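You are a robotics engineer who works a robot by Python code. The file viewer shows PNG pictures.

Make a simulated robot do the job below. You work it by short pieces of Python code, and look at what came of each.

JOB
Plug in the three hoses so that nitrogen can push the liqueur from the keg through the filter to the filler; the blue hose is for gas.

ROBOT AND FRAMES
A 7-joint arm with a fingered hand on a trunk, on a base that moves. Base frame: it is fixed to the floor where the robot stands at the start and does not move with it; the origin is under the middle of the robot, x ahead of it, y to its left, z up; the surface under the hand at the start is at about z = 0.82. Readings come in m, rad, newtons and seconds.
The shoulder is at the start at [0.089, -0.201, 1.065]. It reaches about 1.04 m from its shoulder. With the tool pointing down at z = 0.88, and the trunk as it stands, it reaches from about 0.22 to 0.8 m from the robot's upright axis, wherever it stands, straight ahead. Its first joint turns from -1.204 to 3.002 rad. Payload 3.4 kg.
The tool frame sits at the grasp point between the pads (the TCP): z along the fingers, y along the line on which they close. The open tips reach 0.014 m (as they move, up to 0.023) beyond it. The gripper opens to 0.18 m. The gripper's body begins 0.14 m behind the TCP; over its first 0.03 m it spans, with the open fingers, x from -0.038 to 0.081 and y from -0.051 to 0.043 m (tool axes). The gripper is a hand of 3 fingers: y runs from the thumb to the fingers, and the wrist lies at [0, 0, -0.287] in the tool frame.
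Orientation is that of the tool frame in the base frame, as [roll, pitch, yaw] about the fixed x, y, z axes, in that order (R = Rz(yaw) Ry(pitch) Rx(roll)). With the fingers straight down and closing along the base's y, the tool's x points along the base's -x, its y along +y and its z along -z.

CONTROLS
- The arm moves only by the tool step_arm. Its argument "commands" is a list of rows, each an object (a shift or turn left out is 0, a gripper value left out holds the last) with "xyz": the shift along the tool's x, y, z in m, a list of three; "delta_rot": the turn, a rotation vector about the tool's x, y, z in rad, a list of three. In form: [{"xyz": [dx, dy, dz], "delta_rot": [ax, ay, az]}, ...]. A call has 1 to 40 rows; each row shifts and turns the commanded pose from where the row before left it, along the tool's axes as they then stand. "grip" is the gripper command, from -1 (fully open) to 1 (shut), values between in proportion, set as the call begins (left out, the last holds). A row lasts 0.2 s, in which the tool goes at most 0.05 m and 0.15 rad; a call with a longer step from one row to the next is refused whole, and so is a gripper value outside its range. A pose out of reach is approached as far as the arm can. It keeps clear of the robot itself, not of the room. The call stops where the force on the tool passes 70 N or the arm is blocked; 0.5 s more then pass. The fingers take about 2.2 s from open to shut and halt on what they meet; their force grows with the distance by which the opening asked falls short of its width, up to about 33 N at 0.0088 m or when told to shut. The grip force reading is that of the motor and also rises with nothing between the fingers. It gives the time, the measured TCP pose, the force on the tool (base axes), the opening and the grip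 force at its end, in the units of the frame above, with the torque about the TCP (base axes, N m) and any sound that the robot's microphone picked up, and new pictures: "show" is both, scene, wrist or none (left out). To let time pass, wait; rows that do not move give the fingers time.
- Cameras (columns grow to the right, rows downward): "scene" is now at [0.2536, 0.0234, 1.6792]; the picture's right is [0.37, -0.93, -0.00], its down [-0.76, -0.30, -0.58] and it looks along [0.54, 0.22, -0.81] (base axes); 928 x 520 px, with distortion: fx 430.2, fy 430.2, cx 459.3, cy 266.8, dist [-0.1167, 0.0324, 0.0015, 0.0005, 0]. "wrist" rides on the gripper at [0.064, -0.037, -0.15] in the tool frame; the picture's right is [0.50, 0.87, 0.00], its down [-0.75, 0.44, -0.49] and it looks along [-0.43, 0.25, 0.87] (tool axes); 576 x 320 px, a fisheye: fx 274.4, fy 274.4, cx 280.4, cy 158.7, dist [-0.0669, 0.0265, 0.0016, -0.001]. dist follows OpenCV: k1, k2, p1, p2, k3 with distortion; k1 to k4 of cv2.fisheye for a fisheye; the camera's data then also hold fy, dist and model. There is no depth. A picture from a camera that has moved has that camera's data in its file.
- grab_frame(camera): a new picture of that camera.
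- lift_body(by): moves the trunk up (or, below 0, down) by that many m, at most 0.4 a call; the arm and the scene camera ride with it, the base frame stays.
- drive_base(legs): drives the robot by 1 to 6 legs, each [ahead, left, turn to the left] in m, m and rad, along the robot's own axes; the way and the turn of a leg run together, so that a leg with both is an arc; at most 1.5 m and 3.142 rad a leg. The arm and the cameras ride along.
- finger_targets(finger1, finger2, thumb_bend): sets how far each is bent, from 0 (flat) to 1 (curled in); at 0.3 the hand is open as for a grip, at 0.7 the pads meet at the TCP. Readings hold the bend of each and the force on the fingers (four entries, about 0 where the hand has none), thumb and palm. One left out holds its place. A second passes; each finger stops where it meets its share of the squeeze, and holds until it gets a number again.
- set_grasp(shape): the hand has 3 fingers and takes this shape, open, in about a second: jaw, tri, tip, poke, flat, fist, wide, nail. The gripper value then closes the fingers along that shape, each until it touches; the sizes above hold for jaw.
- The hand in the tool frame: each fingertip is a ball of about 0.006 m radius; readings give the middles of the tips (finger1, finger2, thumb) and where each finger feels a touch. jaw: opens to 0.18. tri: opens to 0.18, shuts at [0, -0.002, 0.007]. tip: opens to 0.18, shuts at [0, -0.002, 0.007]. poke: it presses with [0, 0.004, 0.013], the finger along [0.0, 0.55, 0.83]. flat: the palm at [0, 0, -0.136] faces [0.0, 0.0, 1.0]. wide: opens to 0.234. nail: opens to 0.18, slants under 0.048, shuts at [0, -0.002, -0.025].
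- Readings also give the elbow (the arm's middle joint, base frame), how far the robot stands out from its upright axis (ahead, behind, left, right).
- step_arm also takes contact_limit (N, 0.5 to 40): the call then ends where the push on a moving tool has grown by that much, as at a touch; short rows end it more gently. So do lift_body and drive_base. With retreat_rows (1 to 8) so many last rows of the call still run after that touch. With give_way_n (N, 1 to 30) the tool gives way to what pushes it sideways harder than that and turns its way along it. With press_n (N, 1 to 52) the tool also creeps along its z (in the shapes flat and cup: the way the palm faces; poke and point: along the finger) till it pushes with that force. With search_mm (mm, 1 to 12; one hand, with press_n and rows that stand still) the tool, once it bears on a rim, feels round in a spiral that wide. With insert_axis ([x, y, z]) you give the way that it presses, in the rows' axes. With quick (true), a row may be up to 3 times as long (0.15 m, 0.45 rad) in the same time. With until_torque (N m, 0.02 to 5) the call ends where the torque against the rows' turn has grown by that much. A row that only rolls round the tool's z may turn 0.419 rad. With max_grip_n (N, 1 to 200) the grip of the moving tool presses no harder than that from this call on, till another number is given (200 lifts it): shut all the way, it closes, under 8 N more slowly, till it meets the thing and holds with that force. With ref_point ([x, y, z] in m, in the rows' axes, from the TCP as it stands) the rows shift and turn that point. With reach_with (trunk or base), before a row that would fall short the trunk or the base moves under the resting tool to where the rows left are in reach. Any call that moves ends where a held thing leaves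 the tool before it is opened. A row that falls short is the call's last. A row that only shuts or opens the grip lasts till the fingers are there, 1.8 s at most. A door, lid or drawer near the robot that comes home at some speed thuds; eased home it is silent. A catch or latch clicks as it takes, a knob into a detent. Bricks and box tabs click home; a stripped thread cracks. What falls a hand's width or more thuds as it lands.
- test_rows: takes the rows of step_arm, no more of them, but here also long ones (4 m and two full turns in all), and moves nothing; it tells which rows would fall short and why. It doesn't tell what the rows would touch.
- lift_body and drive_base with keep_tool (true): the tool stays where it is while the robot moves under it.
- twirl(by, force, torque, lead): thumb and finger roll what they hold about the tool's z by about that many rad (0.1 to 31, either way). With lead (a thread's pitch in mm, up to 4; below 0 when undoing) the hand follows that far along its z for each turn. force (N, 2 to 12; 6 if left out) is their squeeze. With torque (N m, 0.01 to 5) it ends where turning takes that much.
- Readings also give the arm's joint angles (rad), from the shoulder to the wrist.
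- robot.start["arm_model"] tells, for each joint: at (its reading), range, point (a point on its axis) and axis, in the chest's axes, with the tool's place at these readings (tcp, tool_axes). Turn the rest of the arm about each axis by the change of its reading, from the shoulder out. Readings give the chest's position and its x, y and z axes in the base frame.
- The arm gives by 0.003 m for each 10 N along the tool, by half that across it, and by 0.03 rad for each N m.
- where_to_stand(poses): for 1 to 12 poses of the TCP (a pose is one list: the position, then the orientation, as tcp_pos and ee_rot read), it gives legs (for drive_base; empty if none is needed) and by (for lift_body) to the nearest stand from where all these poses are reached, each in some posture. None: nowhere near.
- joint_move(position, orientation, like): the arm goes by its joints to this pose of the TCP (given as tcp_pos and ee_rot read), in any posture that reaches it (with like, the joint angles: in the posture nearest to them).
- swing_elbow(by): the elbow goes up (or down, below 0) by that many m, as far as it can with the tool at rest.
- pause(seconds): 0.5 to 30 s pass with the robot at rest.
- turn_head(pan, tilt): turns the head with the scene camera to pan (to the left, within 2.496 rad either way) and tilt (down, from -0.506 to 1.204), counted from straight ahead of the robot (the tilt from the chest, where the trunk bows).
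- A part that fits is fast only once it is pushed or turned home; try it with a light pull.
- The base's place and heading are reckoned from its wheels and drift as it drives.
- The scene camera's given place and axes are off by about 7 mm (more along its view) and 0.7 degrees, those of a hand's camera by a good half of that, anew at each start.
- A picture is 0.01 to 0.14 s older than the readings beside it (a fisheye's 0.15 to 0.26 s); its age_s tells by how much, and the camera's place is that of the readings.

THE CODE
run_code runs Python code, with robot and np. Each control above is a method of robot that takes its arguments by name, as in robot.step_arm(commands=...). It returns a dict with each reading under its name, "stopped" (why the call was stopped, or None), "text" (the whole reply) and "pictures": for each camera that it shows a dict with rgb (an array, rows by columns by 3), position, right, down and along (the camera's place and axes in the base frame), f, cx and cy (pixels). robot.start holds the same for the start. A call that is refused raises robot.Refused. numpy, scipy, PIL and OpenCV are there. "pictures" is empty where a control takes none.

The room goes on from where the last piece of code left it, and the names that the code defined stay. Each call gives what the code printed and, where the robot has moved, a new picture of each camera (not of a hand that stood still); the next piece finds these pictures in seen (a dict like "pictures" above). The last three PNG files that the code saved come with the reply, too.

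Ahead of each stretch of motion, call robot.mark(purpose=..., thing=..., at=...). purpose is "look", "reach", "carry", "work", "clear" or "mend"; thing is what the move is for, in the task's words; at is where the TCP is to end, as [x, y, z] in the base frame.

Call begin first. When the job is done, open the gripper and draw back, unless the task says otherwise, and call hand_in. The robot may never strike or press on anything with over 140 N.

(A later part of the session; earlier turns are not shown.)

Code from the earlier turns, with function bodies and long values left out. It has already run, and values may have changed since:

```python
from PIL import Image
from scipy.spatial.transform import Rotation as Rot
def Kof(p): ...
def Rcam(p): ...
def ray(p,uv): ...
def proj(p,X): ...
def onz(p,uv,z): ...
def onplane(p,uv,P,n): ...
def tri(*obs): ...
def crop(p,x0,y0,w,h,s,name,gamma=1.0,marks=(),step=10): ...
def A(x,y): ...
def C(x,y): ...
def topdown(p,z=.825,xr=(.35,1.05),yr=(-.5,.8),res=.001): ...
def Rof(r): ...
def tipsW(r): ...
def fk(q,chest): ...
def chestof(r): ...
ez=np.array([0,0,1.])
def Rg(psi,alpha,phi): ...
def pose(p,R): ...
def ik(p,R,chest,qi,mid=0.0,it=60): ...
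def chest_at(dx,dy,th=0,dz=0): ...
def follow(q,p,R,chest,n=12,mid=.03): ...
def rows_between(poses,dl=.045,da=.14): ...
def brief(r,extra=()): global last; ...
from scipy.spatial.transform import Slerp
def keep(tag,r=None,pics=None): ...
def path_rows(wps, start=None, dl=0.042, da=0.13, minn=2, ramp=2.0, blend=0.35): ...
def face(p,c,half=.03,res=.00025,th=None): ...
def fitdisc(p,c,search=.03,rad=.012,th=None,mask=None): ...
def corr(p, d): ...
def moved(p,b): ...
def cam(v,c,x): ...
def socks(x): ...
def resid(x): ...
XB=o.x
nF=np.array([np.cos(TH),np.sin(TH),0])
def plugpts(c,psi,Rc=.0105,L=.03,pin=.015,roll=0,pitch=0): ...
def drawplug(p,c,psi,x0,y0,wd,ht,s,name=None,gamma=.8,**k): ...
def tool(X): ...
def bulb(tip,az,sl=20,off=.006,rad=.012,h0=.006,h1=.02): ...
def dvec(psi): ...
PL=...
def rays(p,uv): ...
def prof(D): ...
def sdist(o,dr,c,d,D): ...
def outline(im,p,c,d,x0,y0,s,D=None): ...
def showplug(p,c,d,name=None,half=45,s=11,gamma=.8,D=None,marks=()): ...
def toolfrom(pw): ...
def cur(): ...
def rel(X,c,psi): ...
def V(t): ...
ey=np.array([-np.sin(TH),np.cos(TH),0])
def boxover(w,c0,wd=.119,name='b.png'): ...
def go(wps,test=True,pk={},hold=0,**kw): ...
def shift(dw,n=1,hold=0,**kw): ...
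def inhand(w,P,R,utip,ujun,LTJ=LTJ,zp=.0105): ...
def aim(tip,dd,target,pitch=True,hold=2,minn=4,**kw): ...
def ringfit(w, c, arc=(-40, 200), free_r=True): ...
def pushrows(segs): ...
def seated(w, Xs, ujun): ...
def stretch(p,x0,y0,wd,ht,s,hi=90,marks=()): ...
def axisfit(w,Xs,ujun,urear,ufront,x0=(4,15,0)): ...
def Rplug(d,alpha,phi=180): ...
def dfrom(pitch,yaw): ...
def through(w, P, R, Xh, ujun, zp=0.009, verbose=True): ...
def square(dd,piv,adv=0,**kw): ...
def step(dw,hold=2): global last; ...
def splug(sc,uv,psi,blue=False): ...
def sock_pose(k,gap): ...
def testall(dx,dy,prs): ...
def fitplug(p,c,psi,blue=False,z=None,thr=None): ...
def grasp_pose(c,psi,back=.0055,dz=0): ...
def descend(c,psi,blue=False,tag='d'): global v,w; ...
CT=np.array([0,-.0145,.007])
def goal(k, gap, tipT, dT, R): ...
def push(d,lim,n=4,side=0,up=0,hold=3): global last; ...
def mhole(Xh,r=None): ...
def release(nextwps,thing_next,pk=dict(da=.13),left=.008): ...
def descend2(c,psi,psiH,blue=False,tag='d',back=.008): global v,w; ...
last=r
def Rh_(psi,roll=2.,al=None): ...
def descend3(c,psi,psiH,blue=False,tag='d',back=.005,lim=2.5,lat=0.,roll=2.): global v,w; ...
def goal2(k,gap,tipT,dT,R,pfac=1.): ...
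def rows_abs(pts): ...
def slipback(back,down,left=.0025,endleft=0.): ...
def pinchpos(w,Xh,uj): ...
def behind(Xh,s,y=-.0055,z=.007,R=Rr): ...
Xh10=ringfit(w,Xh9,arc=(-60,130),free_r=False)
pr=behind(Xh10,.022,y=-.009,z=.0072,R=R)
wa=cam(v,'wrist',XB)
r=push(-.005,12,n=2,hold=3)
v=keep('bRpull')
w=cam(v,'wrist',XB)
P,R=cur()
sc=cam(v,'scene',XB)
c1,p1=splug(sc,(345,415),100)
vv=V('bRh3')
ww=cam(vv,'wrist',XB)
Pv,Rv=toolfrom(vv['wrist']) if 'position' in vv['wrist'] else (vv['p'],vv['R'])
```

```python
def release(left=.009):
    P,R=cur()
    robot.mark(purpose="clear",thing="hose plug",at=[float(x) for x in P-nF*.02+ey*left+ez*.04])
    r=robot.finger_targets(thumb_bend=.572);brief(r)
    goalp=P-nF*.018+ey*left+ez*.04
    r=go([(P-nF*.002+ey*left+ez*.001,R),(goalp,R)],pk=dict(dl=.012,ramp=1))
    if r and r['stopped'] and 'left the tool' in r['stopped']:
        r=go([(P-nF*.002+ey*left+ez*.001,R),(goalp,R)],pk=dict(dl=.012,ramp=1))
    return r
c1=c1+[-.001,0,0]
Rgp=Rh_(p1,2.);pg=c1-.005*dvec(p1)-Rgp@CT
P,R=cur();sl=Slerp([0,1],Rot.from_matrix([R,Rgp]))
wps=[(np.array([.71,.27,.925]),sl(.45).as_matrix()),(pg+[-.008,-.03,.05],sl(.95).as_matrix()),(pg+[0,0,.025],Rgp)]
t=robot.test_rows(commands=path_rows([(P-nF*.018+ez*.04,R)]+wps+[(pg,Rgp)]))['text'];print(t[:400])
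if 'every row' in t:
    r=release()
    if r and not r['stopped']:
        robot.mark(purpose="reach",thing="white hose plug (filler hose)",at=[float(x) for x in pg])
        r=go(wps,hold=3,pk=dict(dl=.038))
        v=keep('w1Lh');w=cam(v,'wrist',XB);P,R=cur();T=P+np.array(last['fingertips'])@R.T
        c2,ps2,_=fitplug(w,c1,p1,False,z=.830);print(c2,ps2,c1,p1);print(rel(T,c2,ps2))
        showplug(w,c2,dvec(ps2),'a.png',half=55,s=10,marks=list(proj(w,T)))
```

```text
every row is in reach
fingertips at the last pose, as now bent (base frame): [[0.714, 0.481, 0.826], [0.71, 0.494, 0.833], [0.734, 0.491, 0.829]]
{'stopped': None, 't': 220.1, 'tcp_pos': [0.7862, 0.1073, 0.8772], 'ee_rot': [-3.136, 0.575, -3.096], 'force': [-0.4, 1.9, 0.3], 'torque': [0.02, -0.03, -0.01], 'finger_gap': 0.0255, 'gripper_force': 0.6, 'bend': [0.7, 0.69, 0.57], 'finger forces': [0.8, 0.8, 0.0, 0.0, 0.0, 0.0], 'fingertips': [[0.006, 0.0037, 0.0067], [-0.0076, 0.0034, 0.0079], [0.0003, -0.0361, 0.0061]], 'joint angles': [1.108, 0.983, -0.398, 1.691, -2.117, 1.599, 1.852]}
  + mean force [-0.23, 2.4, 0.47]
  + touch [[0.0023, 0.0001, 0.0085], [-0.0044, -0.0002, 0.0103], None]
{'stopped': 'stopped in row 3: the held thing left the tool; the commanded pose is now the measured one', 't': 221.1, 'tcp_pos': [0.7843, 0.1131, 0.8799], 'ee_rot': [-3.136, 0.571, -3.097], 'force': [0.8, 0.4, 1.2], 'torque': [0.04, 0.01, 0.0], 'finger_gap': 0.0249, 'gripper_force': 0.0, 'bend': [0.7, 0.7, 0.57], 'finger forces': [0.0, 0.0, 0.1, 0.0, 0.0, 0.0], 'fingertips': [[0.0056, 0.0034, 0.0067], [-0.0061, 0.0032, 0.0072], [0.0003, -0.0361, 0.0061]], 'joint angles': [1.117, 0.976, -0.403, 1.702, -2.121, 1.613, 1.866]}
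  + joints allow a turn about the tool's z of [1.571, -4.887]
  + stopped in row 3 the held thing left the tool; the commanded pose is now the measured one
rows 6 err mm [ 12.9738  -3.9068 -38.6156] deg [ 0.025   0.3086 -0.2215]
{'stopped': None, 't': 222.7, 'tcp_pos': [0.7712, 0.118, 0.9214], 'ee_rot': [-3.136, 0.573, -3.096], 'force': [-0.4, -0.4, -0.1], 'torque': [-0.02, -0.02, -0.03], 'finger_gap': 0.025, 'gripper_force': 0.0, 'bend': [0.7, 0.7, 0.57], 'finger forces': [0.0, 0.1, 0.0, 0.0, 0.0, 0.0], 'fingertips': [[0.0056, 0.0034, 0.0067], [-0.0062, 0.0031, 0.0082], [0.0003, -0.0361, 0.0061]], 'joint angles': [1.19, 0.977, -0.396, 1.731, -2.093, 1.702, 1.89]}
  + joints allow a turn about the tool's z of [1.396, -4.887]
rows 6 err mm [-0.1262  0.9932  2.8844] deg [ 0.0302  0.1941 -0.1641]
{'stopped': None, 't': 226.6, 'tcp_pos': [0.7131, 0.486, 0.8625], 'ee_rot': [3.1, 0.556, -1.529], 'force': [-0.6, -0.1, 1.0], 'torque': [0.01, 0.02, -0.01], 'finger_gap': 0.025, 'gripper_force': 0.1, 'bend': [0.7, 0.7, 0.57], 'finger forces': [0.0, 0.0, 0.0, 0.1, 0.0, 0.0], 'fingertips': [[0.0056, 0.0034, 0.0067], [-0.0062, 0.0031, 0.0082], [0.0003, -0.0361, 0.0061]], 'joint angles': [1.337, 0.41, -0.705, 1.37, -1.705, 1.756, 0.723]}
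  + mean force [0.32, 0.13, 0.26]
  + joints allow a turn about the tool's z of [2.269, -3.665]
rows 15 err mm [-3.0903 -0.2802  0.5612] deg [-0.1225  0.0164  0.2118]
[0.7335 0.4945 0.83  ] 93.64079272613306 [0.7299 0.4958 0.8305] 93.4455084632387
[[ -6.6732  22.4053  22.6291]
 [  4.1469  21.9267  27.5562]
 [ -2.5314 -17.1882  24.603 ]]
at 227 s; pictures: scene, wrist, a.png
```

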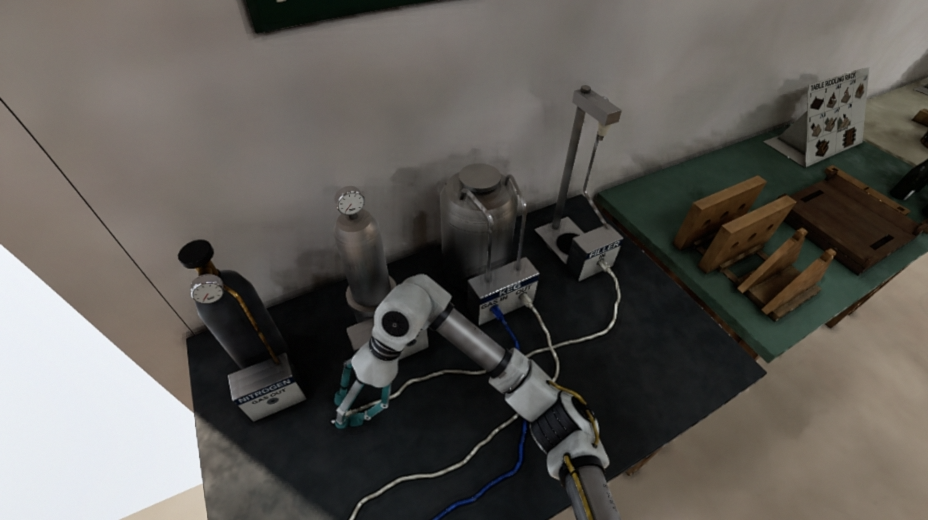

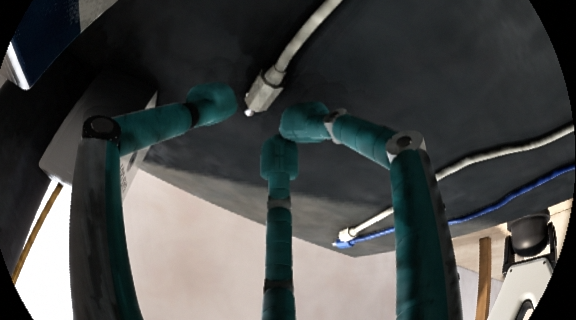

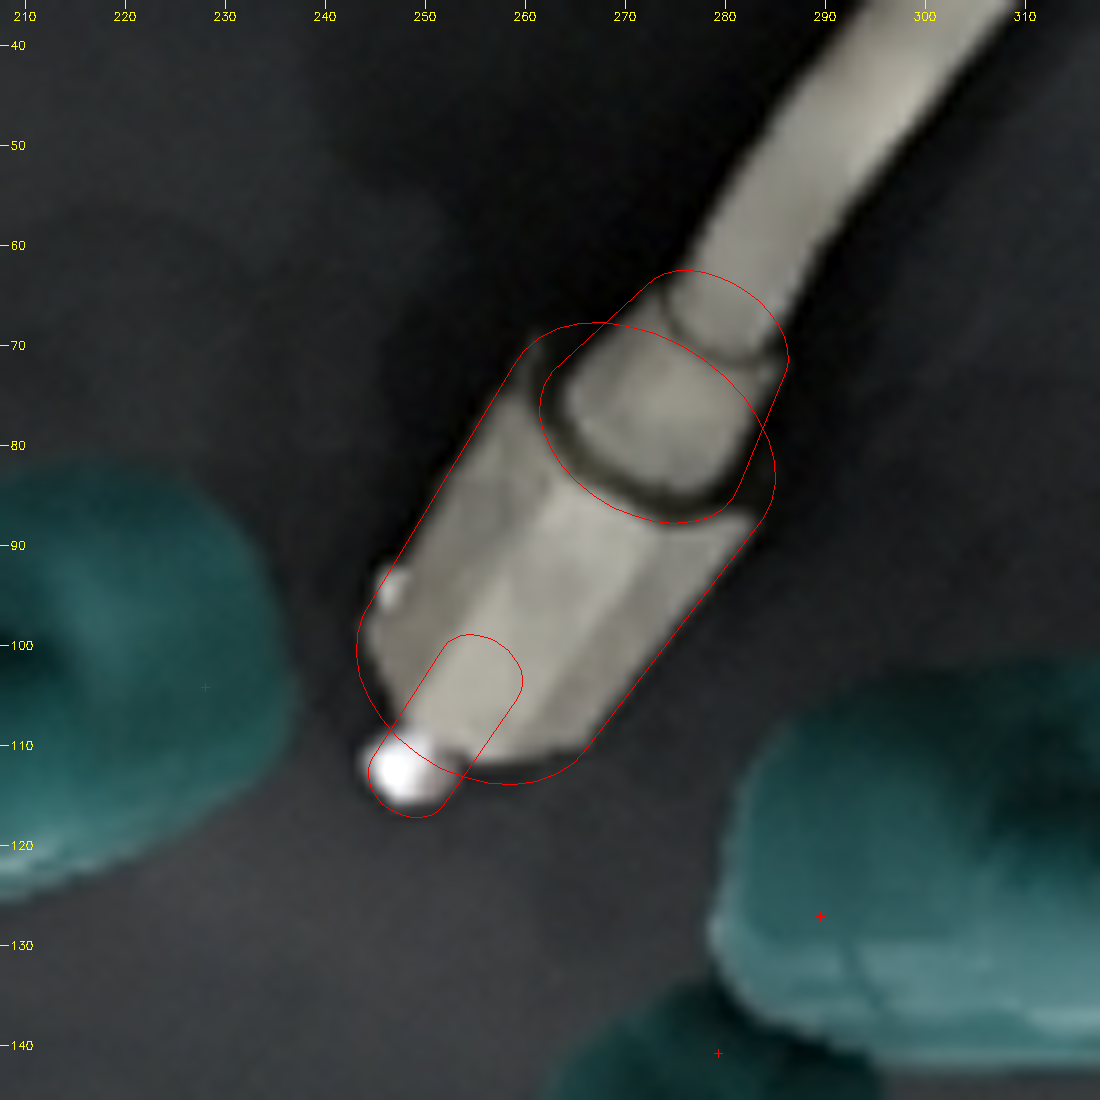

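```python
out=descend3(c2,ps2,ps2,False,'w1Ld',back=.0052,lat=0.)
```

```text
{'stopped': "stopped in row 9: the force on the tool changed by as much as was asked; the commanded pose now lies on the row's line, as far along as the tool got", 't': 229.0, 'tcp_pos': [0.719, 0.4837, 0.8358], 'ee_rot': [3.102, 0.558, -1.528], 'force': [-0.1, -0.4, 2.6], 'torque': [0.0, 0.0, 0.0], 'finger_gap': 0.0231, 'gripper_force': 1.7, 'bend': [0.7, 0.7, 0.58], 'finger forces': [3.4, 0.0, 0.0, 0.1, 0.4, 0.0], 'fingertips': [[0.0043, 0.0036, 0.0078], [-0.0062, 0.0031, 0.0082], [-0.0002, -0.0349, 0.009]], 'joint angles': [1.304, 0.421, -0.717, 1.353, -1.717, 1.721, 0.677]}
  + touch [[0.004, 0.0001, 0.0132], None, [0.0038, -0.0372, 0.0151]]
  + joints allow a turn about the tool's z of [2.443, -3.665]
  + stopped in row 9 the force on the tool changed by as much as was asked; the commanded pose now lies on the row's line, as far along as the tool got
rows 9 err mm [-0.77   -1.0008  7.3612] deg [-0.0039 -0.0761  0.0132]
{'stopped': None, 't': 229.5, 'tcp_pos': [0.7199, 0.4833, 0.8361], 'ee_rot': [3.1, 0.558, -1.528], 'force': [-0.5, 1.4, 1.6], 'torque': [-0.02, -0.02, -0.01], 'finger_gap': 0.0243, 'gripper_force': 1.3, 'bend': [0.7, 0.7, 0.57], 'finger forces': [2.3, 0.0, 0.0, 0.0, 0.0, 0.1], 'fingertips': [[0.0065, 0.0028, 0.0065], [-0.0062, 0.0031, 0.0082], [-0.0002, -0.0358, 0.0062]], 'joint angles': [1.304, 0.419, -0.717, 1.349, -1.717, 1.721, 0.677]}
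  + mean force [-0.31, 0.55, 2.76]
  + touch [[0.0074, -0.001, 0.0128], None, None]
nail z 0.8194850697368293
[0.7319 0.4982 0.8297] 93.41311273769068
[[-14.3787  16.3824  -3.33  ]
 [ -2.6941  16.58     1.9333]
 [ -8.5947 -22.2871  -0.8493]]
at 230 s; pictures: scene, wrist, a.png
```

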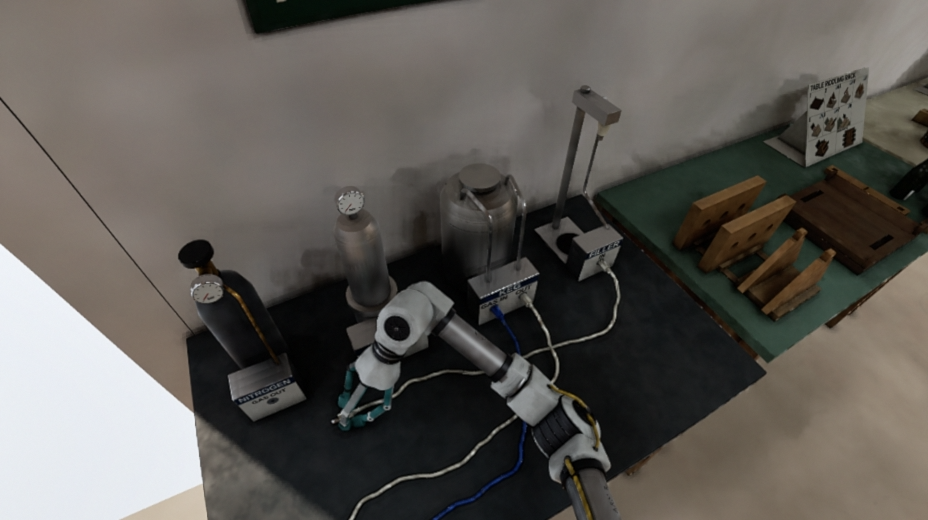

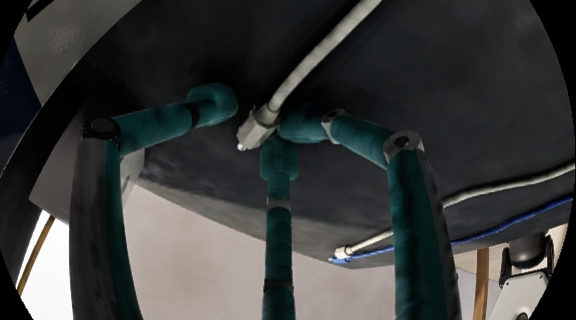

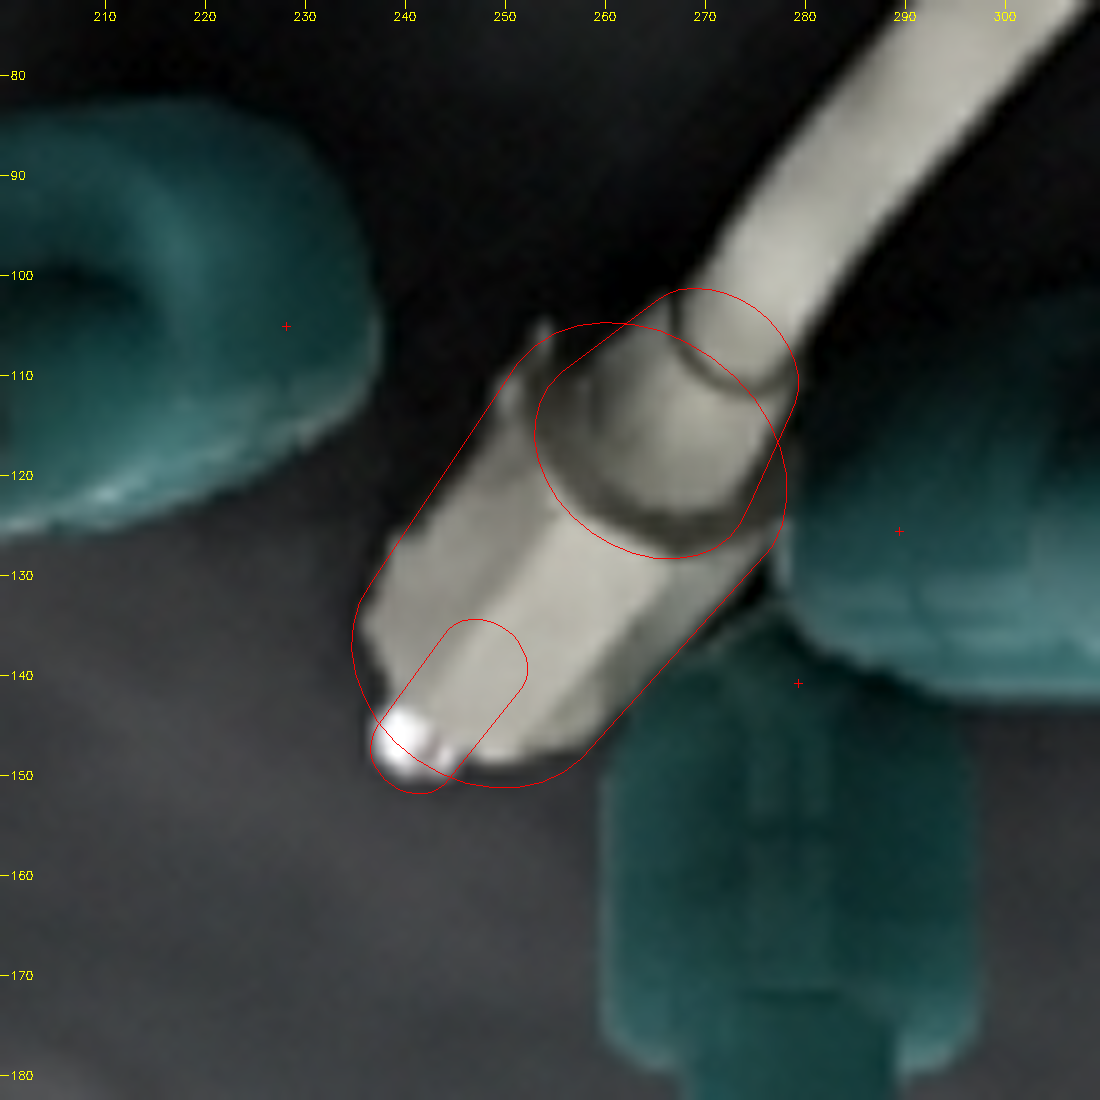

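```python
cB,psB,_=out;d=dvec(psB);lft=np.cross(ez,d)
r=shift(d*.0028,n=1)
r=robot.finger_targets(thumb_bend=.642);brief(r)
v=keep('w1Lg');w=cam(v,'wrist',XB);P,R=cur();T=P+np.array(last['fingertips'])@R.T
c2,ps2,_=fitplug(w,cB+lft*.004,psB,False);print(c2,ps2);print(rel(T,c2,ps2))
showplug(w,c2,dvec(ps2),'a.png',half=55,s=10,marks=list(proj(w,T)))
```

```text
{'stopped': None, 't': 230.3, 'tcp_pos': [0.7195, 0.4849, 0.8367], 'ee_rot': [3.102, 0.556, -1.528], 'force': [0.7, -0.1, 3.2], 'torque': [0.03, 0.01, -0.02], 'finger_gap': 0.0248, 'gripper_force': 2.2, 'bend': [0.7, 0.69, 0.57], 'finger forces': [3.9, 0.1, 0.0, 0.1, 0.1, 0.1], 'fingertips': [[0.0039, 0.0034, 0.0083], [-0.0071, 0.0028, 0.0082], [-0.0002, -0.0358, 0.0062]], 'joint angles': [1.307, 0.415, -0.721, 1.349, -1.719, 1.719, 0.681]}
  + touch [[0.0042, 0.0007, 0.0137], None, None]
  + joints allow a turn about the tool's z of [2.443, -3.665]
{'stopped': None, 't': 231.7, 'tcp_pos': [0.7188, 0.4875, 0.8368], 'ee_rot': [3.104, 0.558, -1.523], 'force': [-2.6, 0.6, 6.1], 'torque': [0.01, 0.03, 0.01], 'finger_gap': 0.0124, 'gripper_force': 5.1, 'bend': [0.7, 0.71, 0.62], 'finger forces': [7.7, 0.0, 0.0, 0.0, 2.4, 0.0], 'fingertips': [[0.0086, 0.0002, 0.0063], [-0.0017, 0.0039, 0.0068], [0.0002, -0.0243, 0.0069]], 'joint angles': [1.306, 0.414, -0.721, 1.351, -1.719, 1.719, 0.682]}
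  + mean force [0.24, -0.32, 2.93]
  + touch [[0.0085, -0.0019, 0.011], None, [0.0006, -0.0197, 0.0074]]
[0.7297 0.5007 0.8297] 104.5790436406191
[[-12.6375  14.385   -3.4087]
 [ -3.1259  16.1542   1.7321]
 [ -9.9776 -11.1935  -0.2722]]
at 232 s; pictures: scene, wrist, a.png
```

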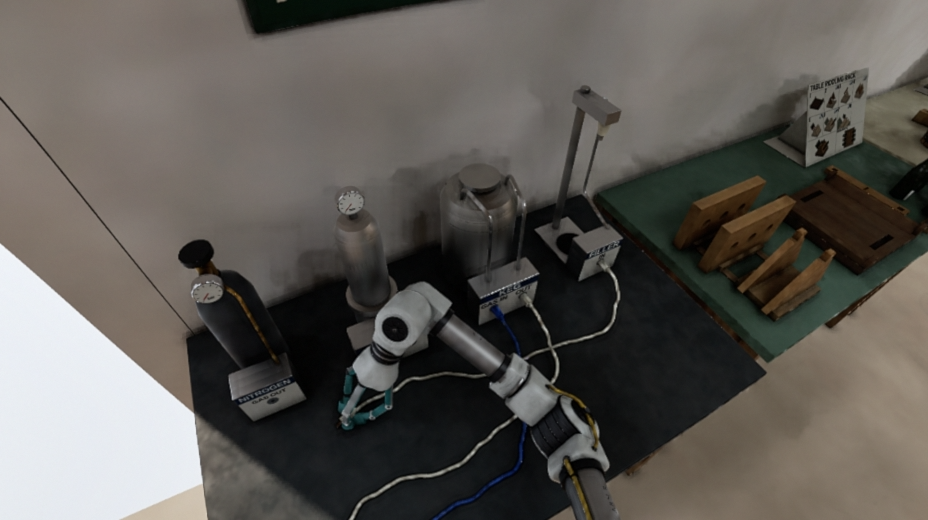

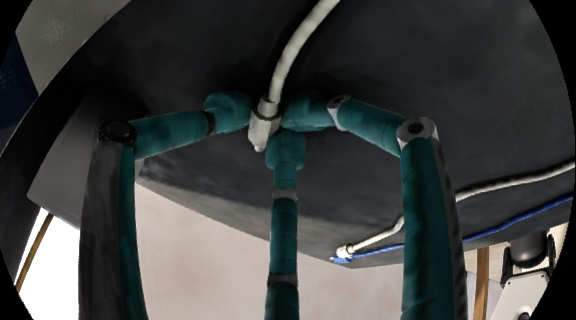

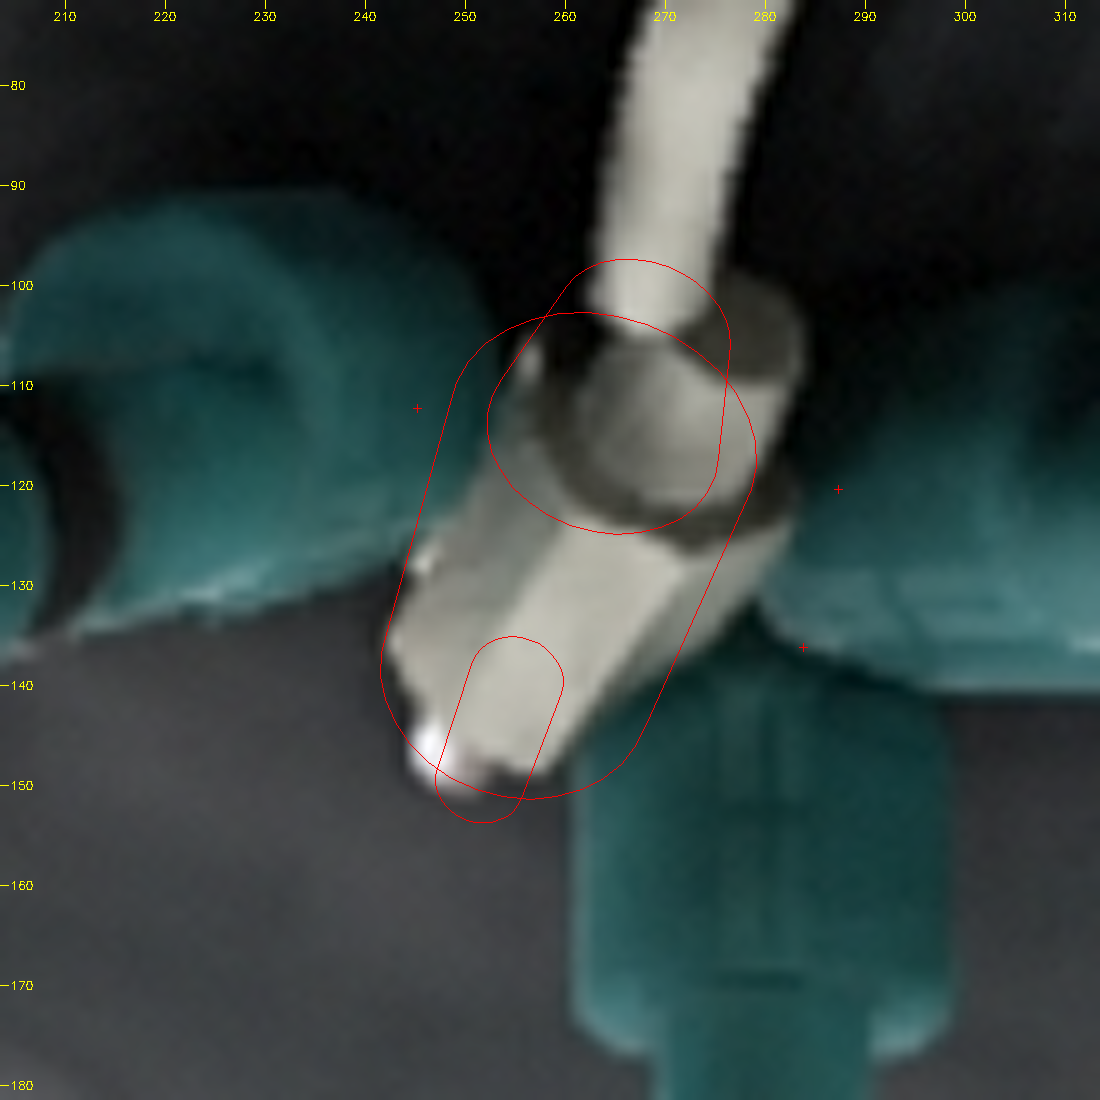

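```python
r=robot.pause(seconds=.5);brief(r)
v=keep('w1Lg2');w=cam(v,'wrist',XB);P,R=cur();T=P+np.array(last['fingertips'])@R.T
c2,ps2,_=fitplug(w,c2,ps2,False);print(c2,ps2);print(rel(T,c2,ps2))
showplug(w,c2,dvec(ps2),'a.png',half=55,s=10,marks=list(proj(w,T)))
```

```text
{'stopped': None, 't': 234.7, 'tcp_pos': [0.7186, 0.4872, 0.84], 'ee_rot': [3.109, 0.562, -1.523], 'force': [0.1, 0.6, 9.2], 'torque': [0.05, -0.03, 0.03], 'finger_gap': 0.0097, 'gripper_force': 4.6, 'bend': [0.7, 0.67, 0.64], 'finger forces': [1.9, 3.2, 0.0, 0.0, 3.7, 0.1], 'fingertips': [[0.0034, 0.0029, 0.0077], [-0.0217, -0.0153, 0.009], [-0.0003, -0.0214, 0.0082]], 'joint angles': [1.306, 0.417, -0.717, 1.353, -1.716, 1.716, 0.681]}
  + mean force [-0.49, 1.1, 7.19]
  + touch [[0.0006, 0.0, 0.0102], [-0.0204, -0.0147, 0.0142], [-0.002, -0.0174, 0.0083]]
[0.7358 0.5081 0.8297] 37.13990311440101
[[-27.8884  -2.5783   0.5965]
 [ -0.3675   5.5857  12.3818]
 [ -5.6752 -13.0787   1.4603]]
at 235 s; pictures: scene, wrist, a.png
```

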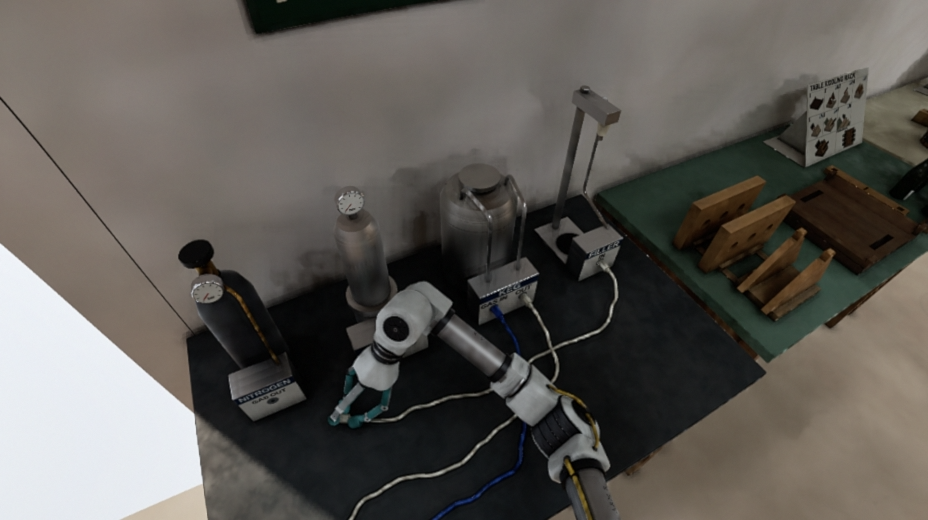

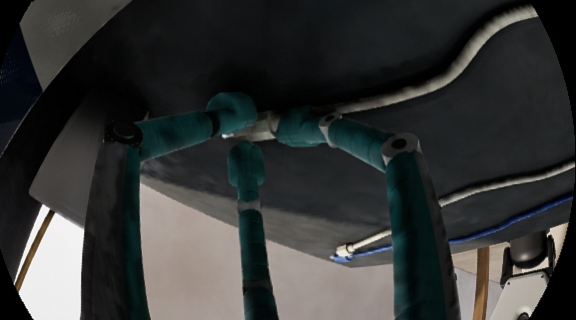

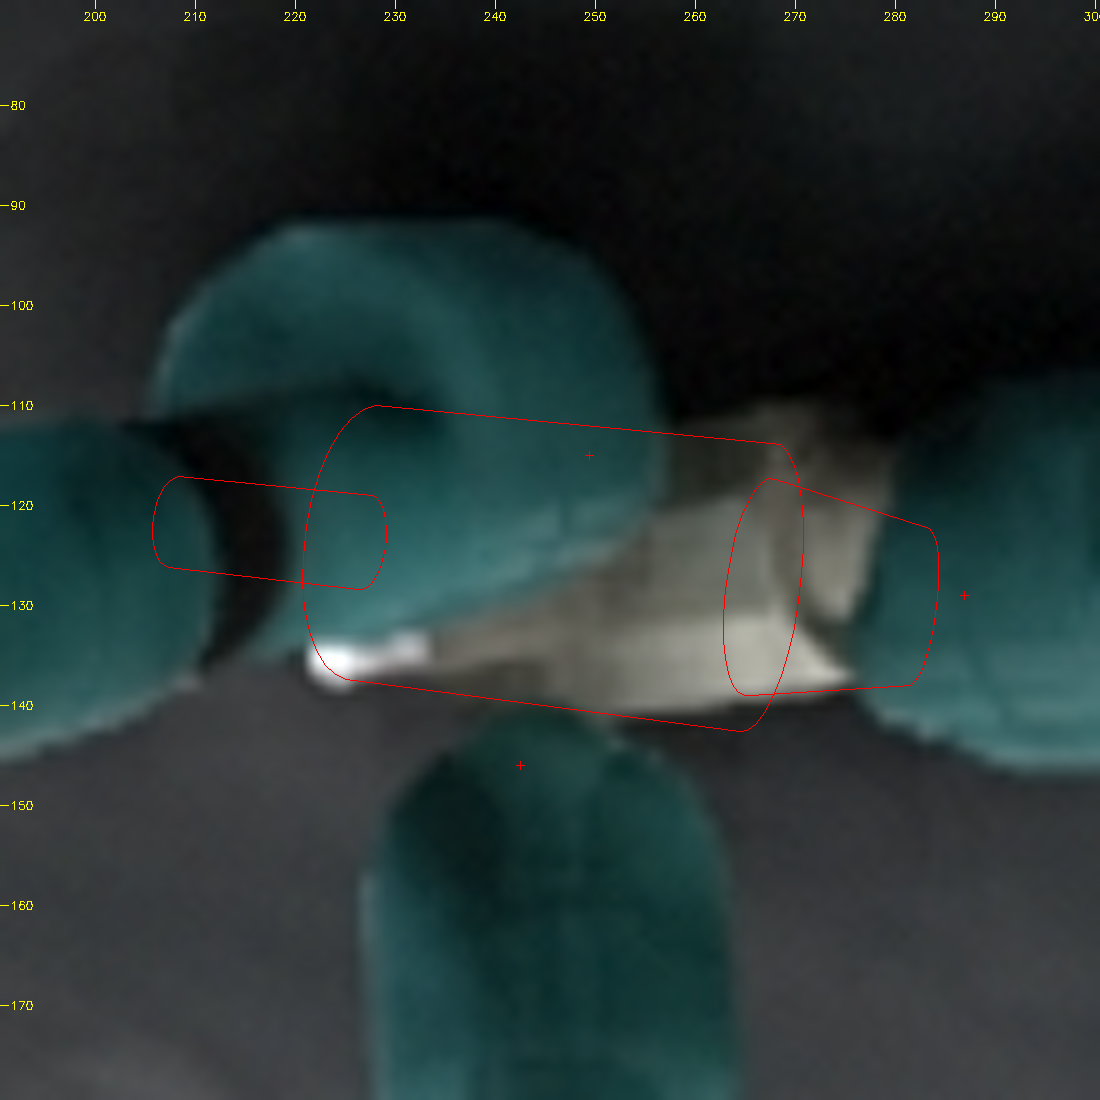

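```python
robot.mark(purpose="mend",thing="white hose plug (filler hose)",at=[0.717,0.487,0.862])
r=robot.finger_targets(thumb_bend=.572);brief(r)
P,R=cur();gp=P+[-.002,0,.022]
r=go([(gp,R)],pk=dict(dl=.008,ramp=1),hold=2)
if r['stopped']: r=go([(gp,R)],pk=dict(dl=.008,ramp=1),hold=2)
v=keep('w1Lh2');w=cam(v,'wrist',XB);P,R=cur();T=P+np.array(last['fingertips'])@R.T
Image.fromarray(crop(w,190,60,140,110,8,None,.6)).save('a.png')
```

```text
{'stopped': None, 't': 235.6, 'tcp_pos': [0.7188, 0.4887, 0.8393], 'ee_rot': [3.109, 0.562, -1.522], 'force': [-1.3, 2.8, 7.3], 'torque': [0.04, -0.07, 0.03], 'finger_gap': 0.0254, 'gripper_force': 1.8, 'bend': [0.7, 0.68, 0.56], 'finger forces': [1.5, 2.1, 0.0, 0.1, 0.1, 0.0], 'fingertips': [[0.0049, 0.002, 0.0063], [-0.0216, -0.0162, 0.0094], [0.0006, -0.0381, 0.008]], 'joint angles': [1.306, 0.415, -0.717, 1.354, -1.716, 1.716, 0.681]}
  + mean force [-0.55, 1.36, 6.83]
  + touch [[0.0004, -0.0014, 0.0081], [-0.0191, -0.0172, 0.0131], None]
{'stopped': 'stopped in row 5: the held thing left the tool; the commanded pose is now the measured one', 't': 236.9, 'tcp_pos': [0.7185, 0.486, 0.8482], 'ee_rot': [3.104, 0.556, -1.525], 'force': [0.1, 0.0, 0.6], 'torque': [0.02, -0.03, 0.0], 'finger_gap': 0.0254, 'gripper_force': 0.0, 'bend': [0.7, 0.7, 0.57], 'finger forces': [0.2, 0.1, 0.0, 0.0, 0.0, 0.1], 'fingertips': [[0.0051, 0.0038, 0.0064], [-0.0184, -0.0209, 0.0085], [-0.0005, -0.0358, 0.008]], 'joint angles': [1.321, 0.415, -0.717, 1.358, -1.71, 1.728, 0.696]}
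  + joints allow a turn about the tool's z of [2.269, -3.665]
  + stopped in row 5 the held thing left the tool; the commanded pose is now the measured one
rows 5 err mm [  2.3393  -2.1154 -11.2997] deg [-0.4564  0.1868 -0.1243]
{'stopped': None, 't': 238.0, 'tcp_pos': [0.717, 0.4891, 0.8592], 'ee_rot': [3.108, 0.566, -1.523], 'force': [0.3, 0.5, -0.4], 'torque': [0.0, 0.0, 0.0], 'finger_gap': 0.0244, 'gripper_force': 0.0, 'bend': [0.7, 0.7, 0.57], 'finger forces': [0.0, 0.0, 0.0, 0.0, 0.0, 0.0], 'fingertips': [[0.0059, 0.0028, 0.0069], [-0.0184, -0.0209, 0.0085], [-0.0005, -0.0358, 0.008]], 'joint angles': [1.335, 0.412, -0.712, 1.361, -1.7, 1.735, 0.71]}
  + mean force [-0.47, 0.76, -0.04]
  + joints allow a turn about the tool's z of [2.269, -3.665]
rows 3 err mm [ 0.8393  0.9846 -0.2997] deg [ 0.1252  0.0204 -0.1313]
at 238 s; pictures: scene, wrist, a.png
```

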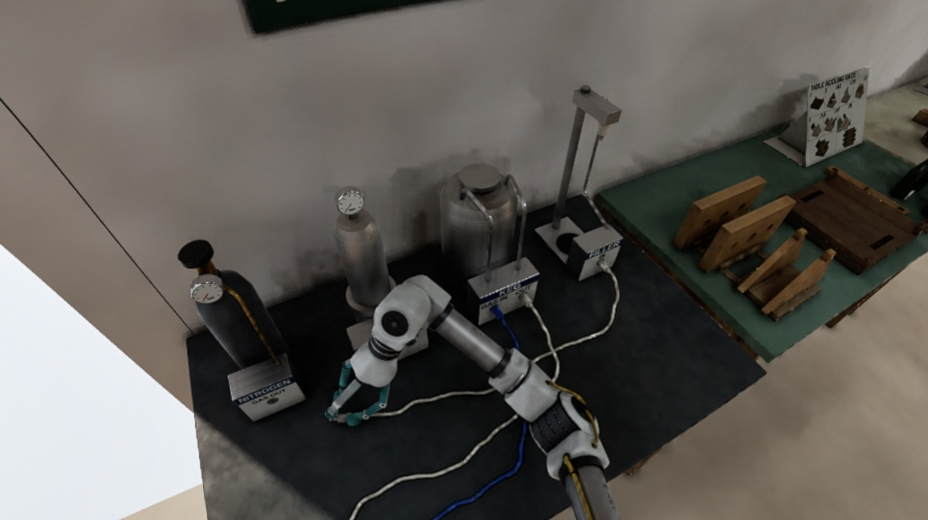

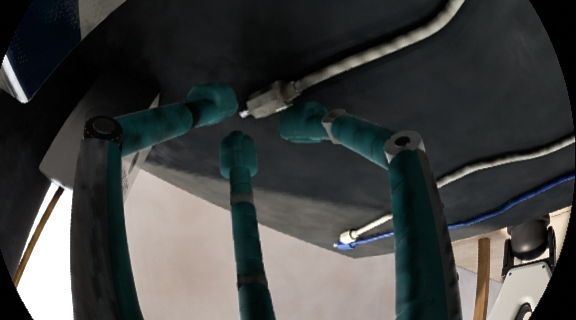

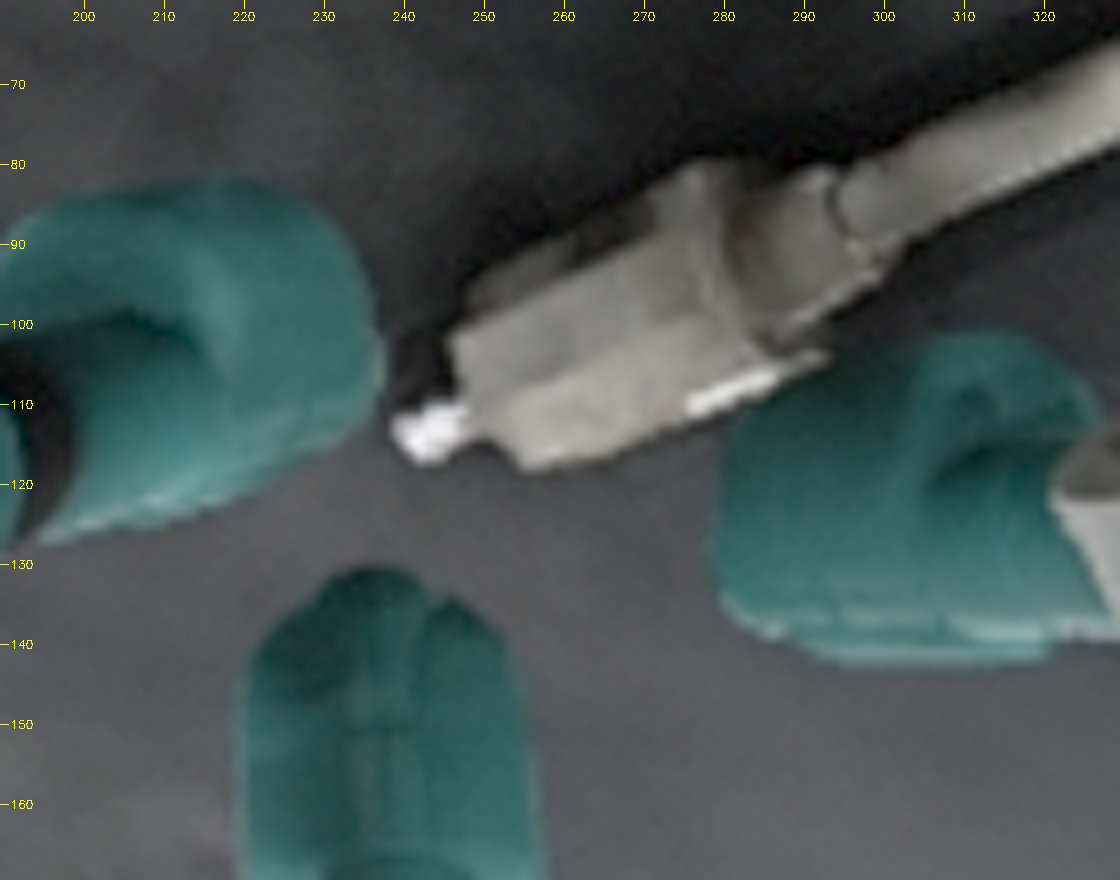

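```python
r=robot.finger_targets(finger1=.7,finger2=.7,thumb_bend=.572);brief(r)
v=keep('w1Lh3');w=cam(v,'wrist',XB);P,R=cur();T=P+np.array(last['fingertips'])@R.T
c0=onz(w,(268,101),.83);c1_=onz(w,(242,114),.83);ps0=np.degrees(np.arctan2(*(c1_-c0)[1::-1]));print(c0,ps0)
c2,ps2,_=fitplug(w,c0,ps0,False,z=.830);print(c2,ps2);print(rel(T,c2,ps2))
showplug(w,c2,dvec(ps2),'a.png',half=55,s=10,marks=list(proj(w,T)))
```

```text
{'stopped': None, 't': 238.9, 'tcp_pos': [0.7169, 0.489, 0.8591], 'ee_rot': [3.108, 0.566, -1.523], 'force': [-0.2, 0.1, 0.0], 'torque': [0.0, -0.03, 0.04], 'finger_gap': 0.0245, 'gripper_force': 0.0, 'bend': [0.7, 0.7, 0.57], 'finger forces': [0.0, 0.0, 0.1, 0.1, 0.1, 0.0], 'fingertips': [[0.0059, 0.0028, 0.0069], [-0.0052, 0.0033, 0.0081], [-0.0005, -0.0358, 0.008]], 'joint angles': [1.335, 0.412, -0.712, 1.361, -1.7, 1.735, 0.71]}
  + mean force [-0.05, -0.22, -0.14]
[0.7306 0.5003 0.83  ] 72.7029696937076
[0.7313 0.5003 0.83  ] 73.24275991058327
[[-15.3514  12.0198  19.1863]
 [ -6.1001  15.8695  24.1353]
 [  3.8006 -22.0863  20.6364]]
at 239 s; pictures: scene, wrist, a.png
```

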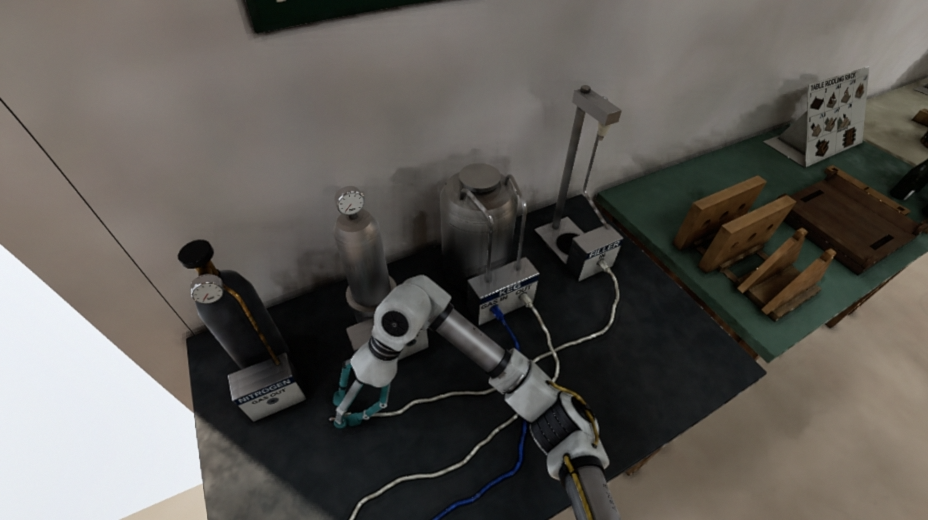

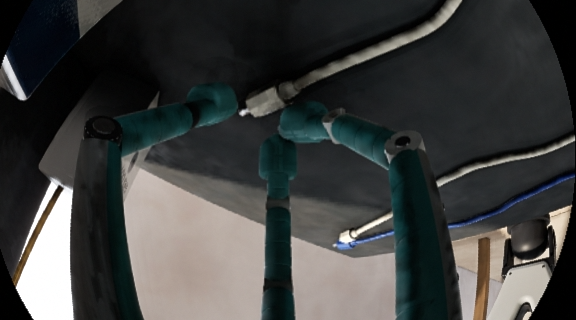

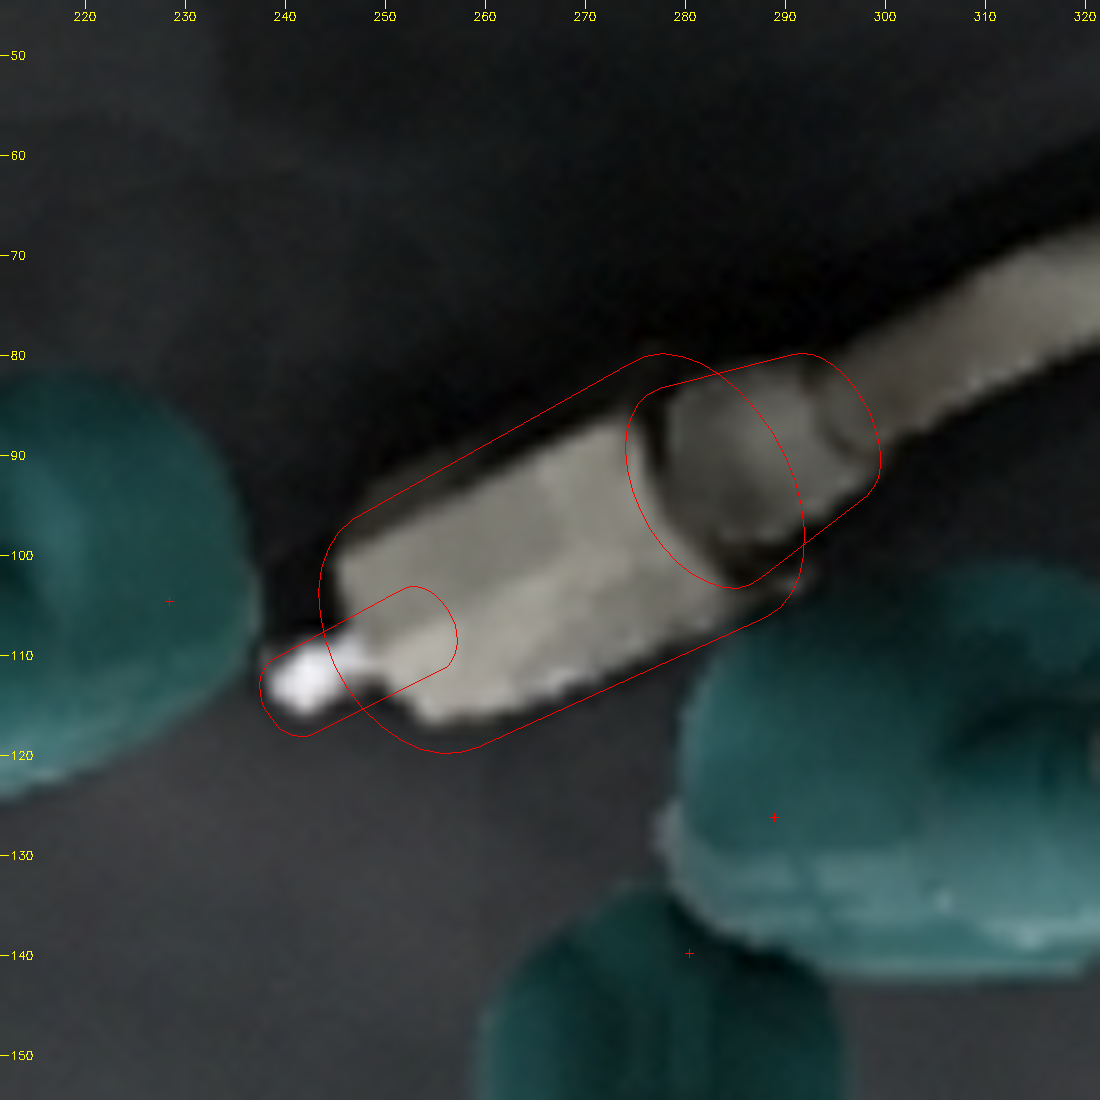

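```python
out=descend3(c2+[.0005,0,0],ps2,ps2,False,'w1Ld2',back=.0038,lat=0.0003,lim=2.2)
```

```text
{'stopped': "stopped in row 13: the force on the tool changed by as much as was asked; the commanded pose now lies on the row's line, as far along as the tool got", 't': 242.1, 'tcp_pos': [0.7137, 0.496, 0.8354], 'ee_rot': [3.1, 0.56, -1.88], 'force': [0.0, -1.3, 2.4], 'torque': [-0.01, -0.02, -0.02], 'finger_gap': 0.024, 'gripper_force': 1.1, 'bend': [0.7, 0.7, 0.56], 'finger forces': [2.5, 0.1, 0.0, 0.0, 0.1, 0.0], 'fingertips': [[0.0048, 0.0025, 0.0066], [-0.0066, 0.004, 0.0079], [-0.0002, -0.0358, 0.0076]], 'joint angles': [1.248, 0.471, -0.714, 1.58, -1.831, 1.609, 1.124]}
  + touch [[0.0055, -0.0004, 0.0134], None, None]
  + joints allow a turn about the tool's z of [2.094, -4.014]
  + stopped in row 13 the force on the tool changed by as much as was asked; the commanded pose now lies on the row's line, as far along as the tool got
rows 13 err mm [-1.9441 -1.2775  6.9612] deg [ 0.1088 -0.0127  0.3038]
{'stopped': None, 't': 242.6, 'tcp_pos': [0.7138, 0.4961, 0.8356], 'ee_rot': [3.098, 0.558, -1.881], 'force': [1.0, 0.0, 2.0], 'torque': [0.05, 0.01, 0.01], 'finger_gap': 0.0243, 'gripper_force': 0.5, 'bend': [0.7, 0.69, 0.57], 'finger forces': [1.4, 0.0, 0.1, 0.0, 0.1, 0.0], 'fingertips': [[0.0063, 0.003, 0.0072], [-0.0066, 0.004, 0.0079], [-0.0002, -0.0356, 0.0078]], 'joint angles': [1.248, 0.471, -0.714, 1.58, -1.831, 1.609, 1.124]}
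  + mean force [0.26, -0.55, 2.37]
  + touch [[0.0056, 0.0002, 0.0128], None, None]
nail z 0.8201851173319504
[0.7305 0.4993 0.8304] 72.5023915082795
[[ -9.8785  18.2703  -3.8144]
 [  1.4161  19.2531   2.4598]
 [ -3.3118 -20.294   -2.3161]]
at 243 s; pictures: scene, wrist, a.png
```

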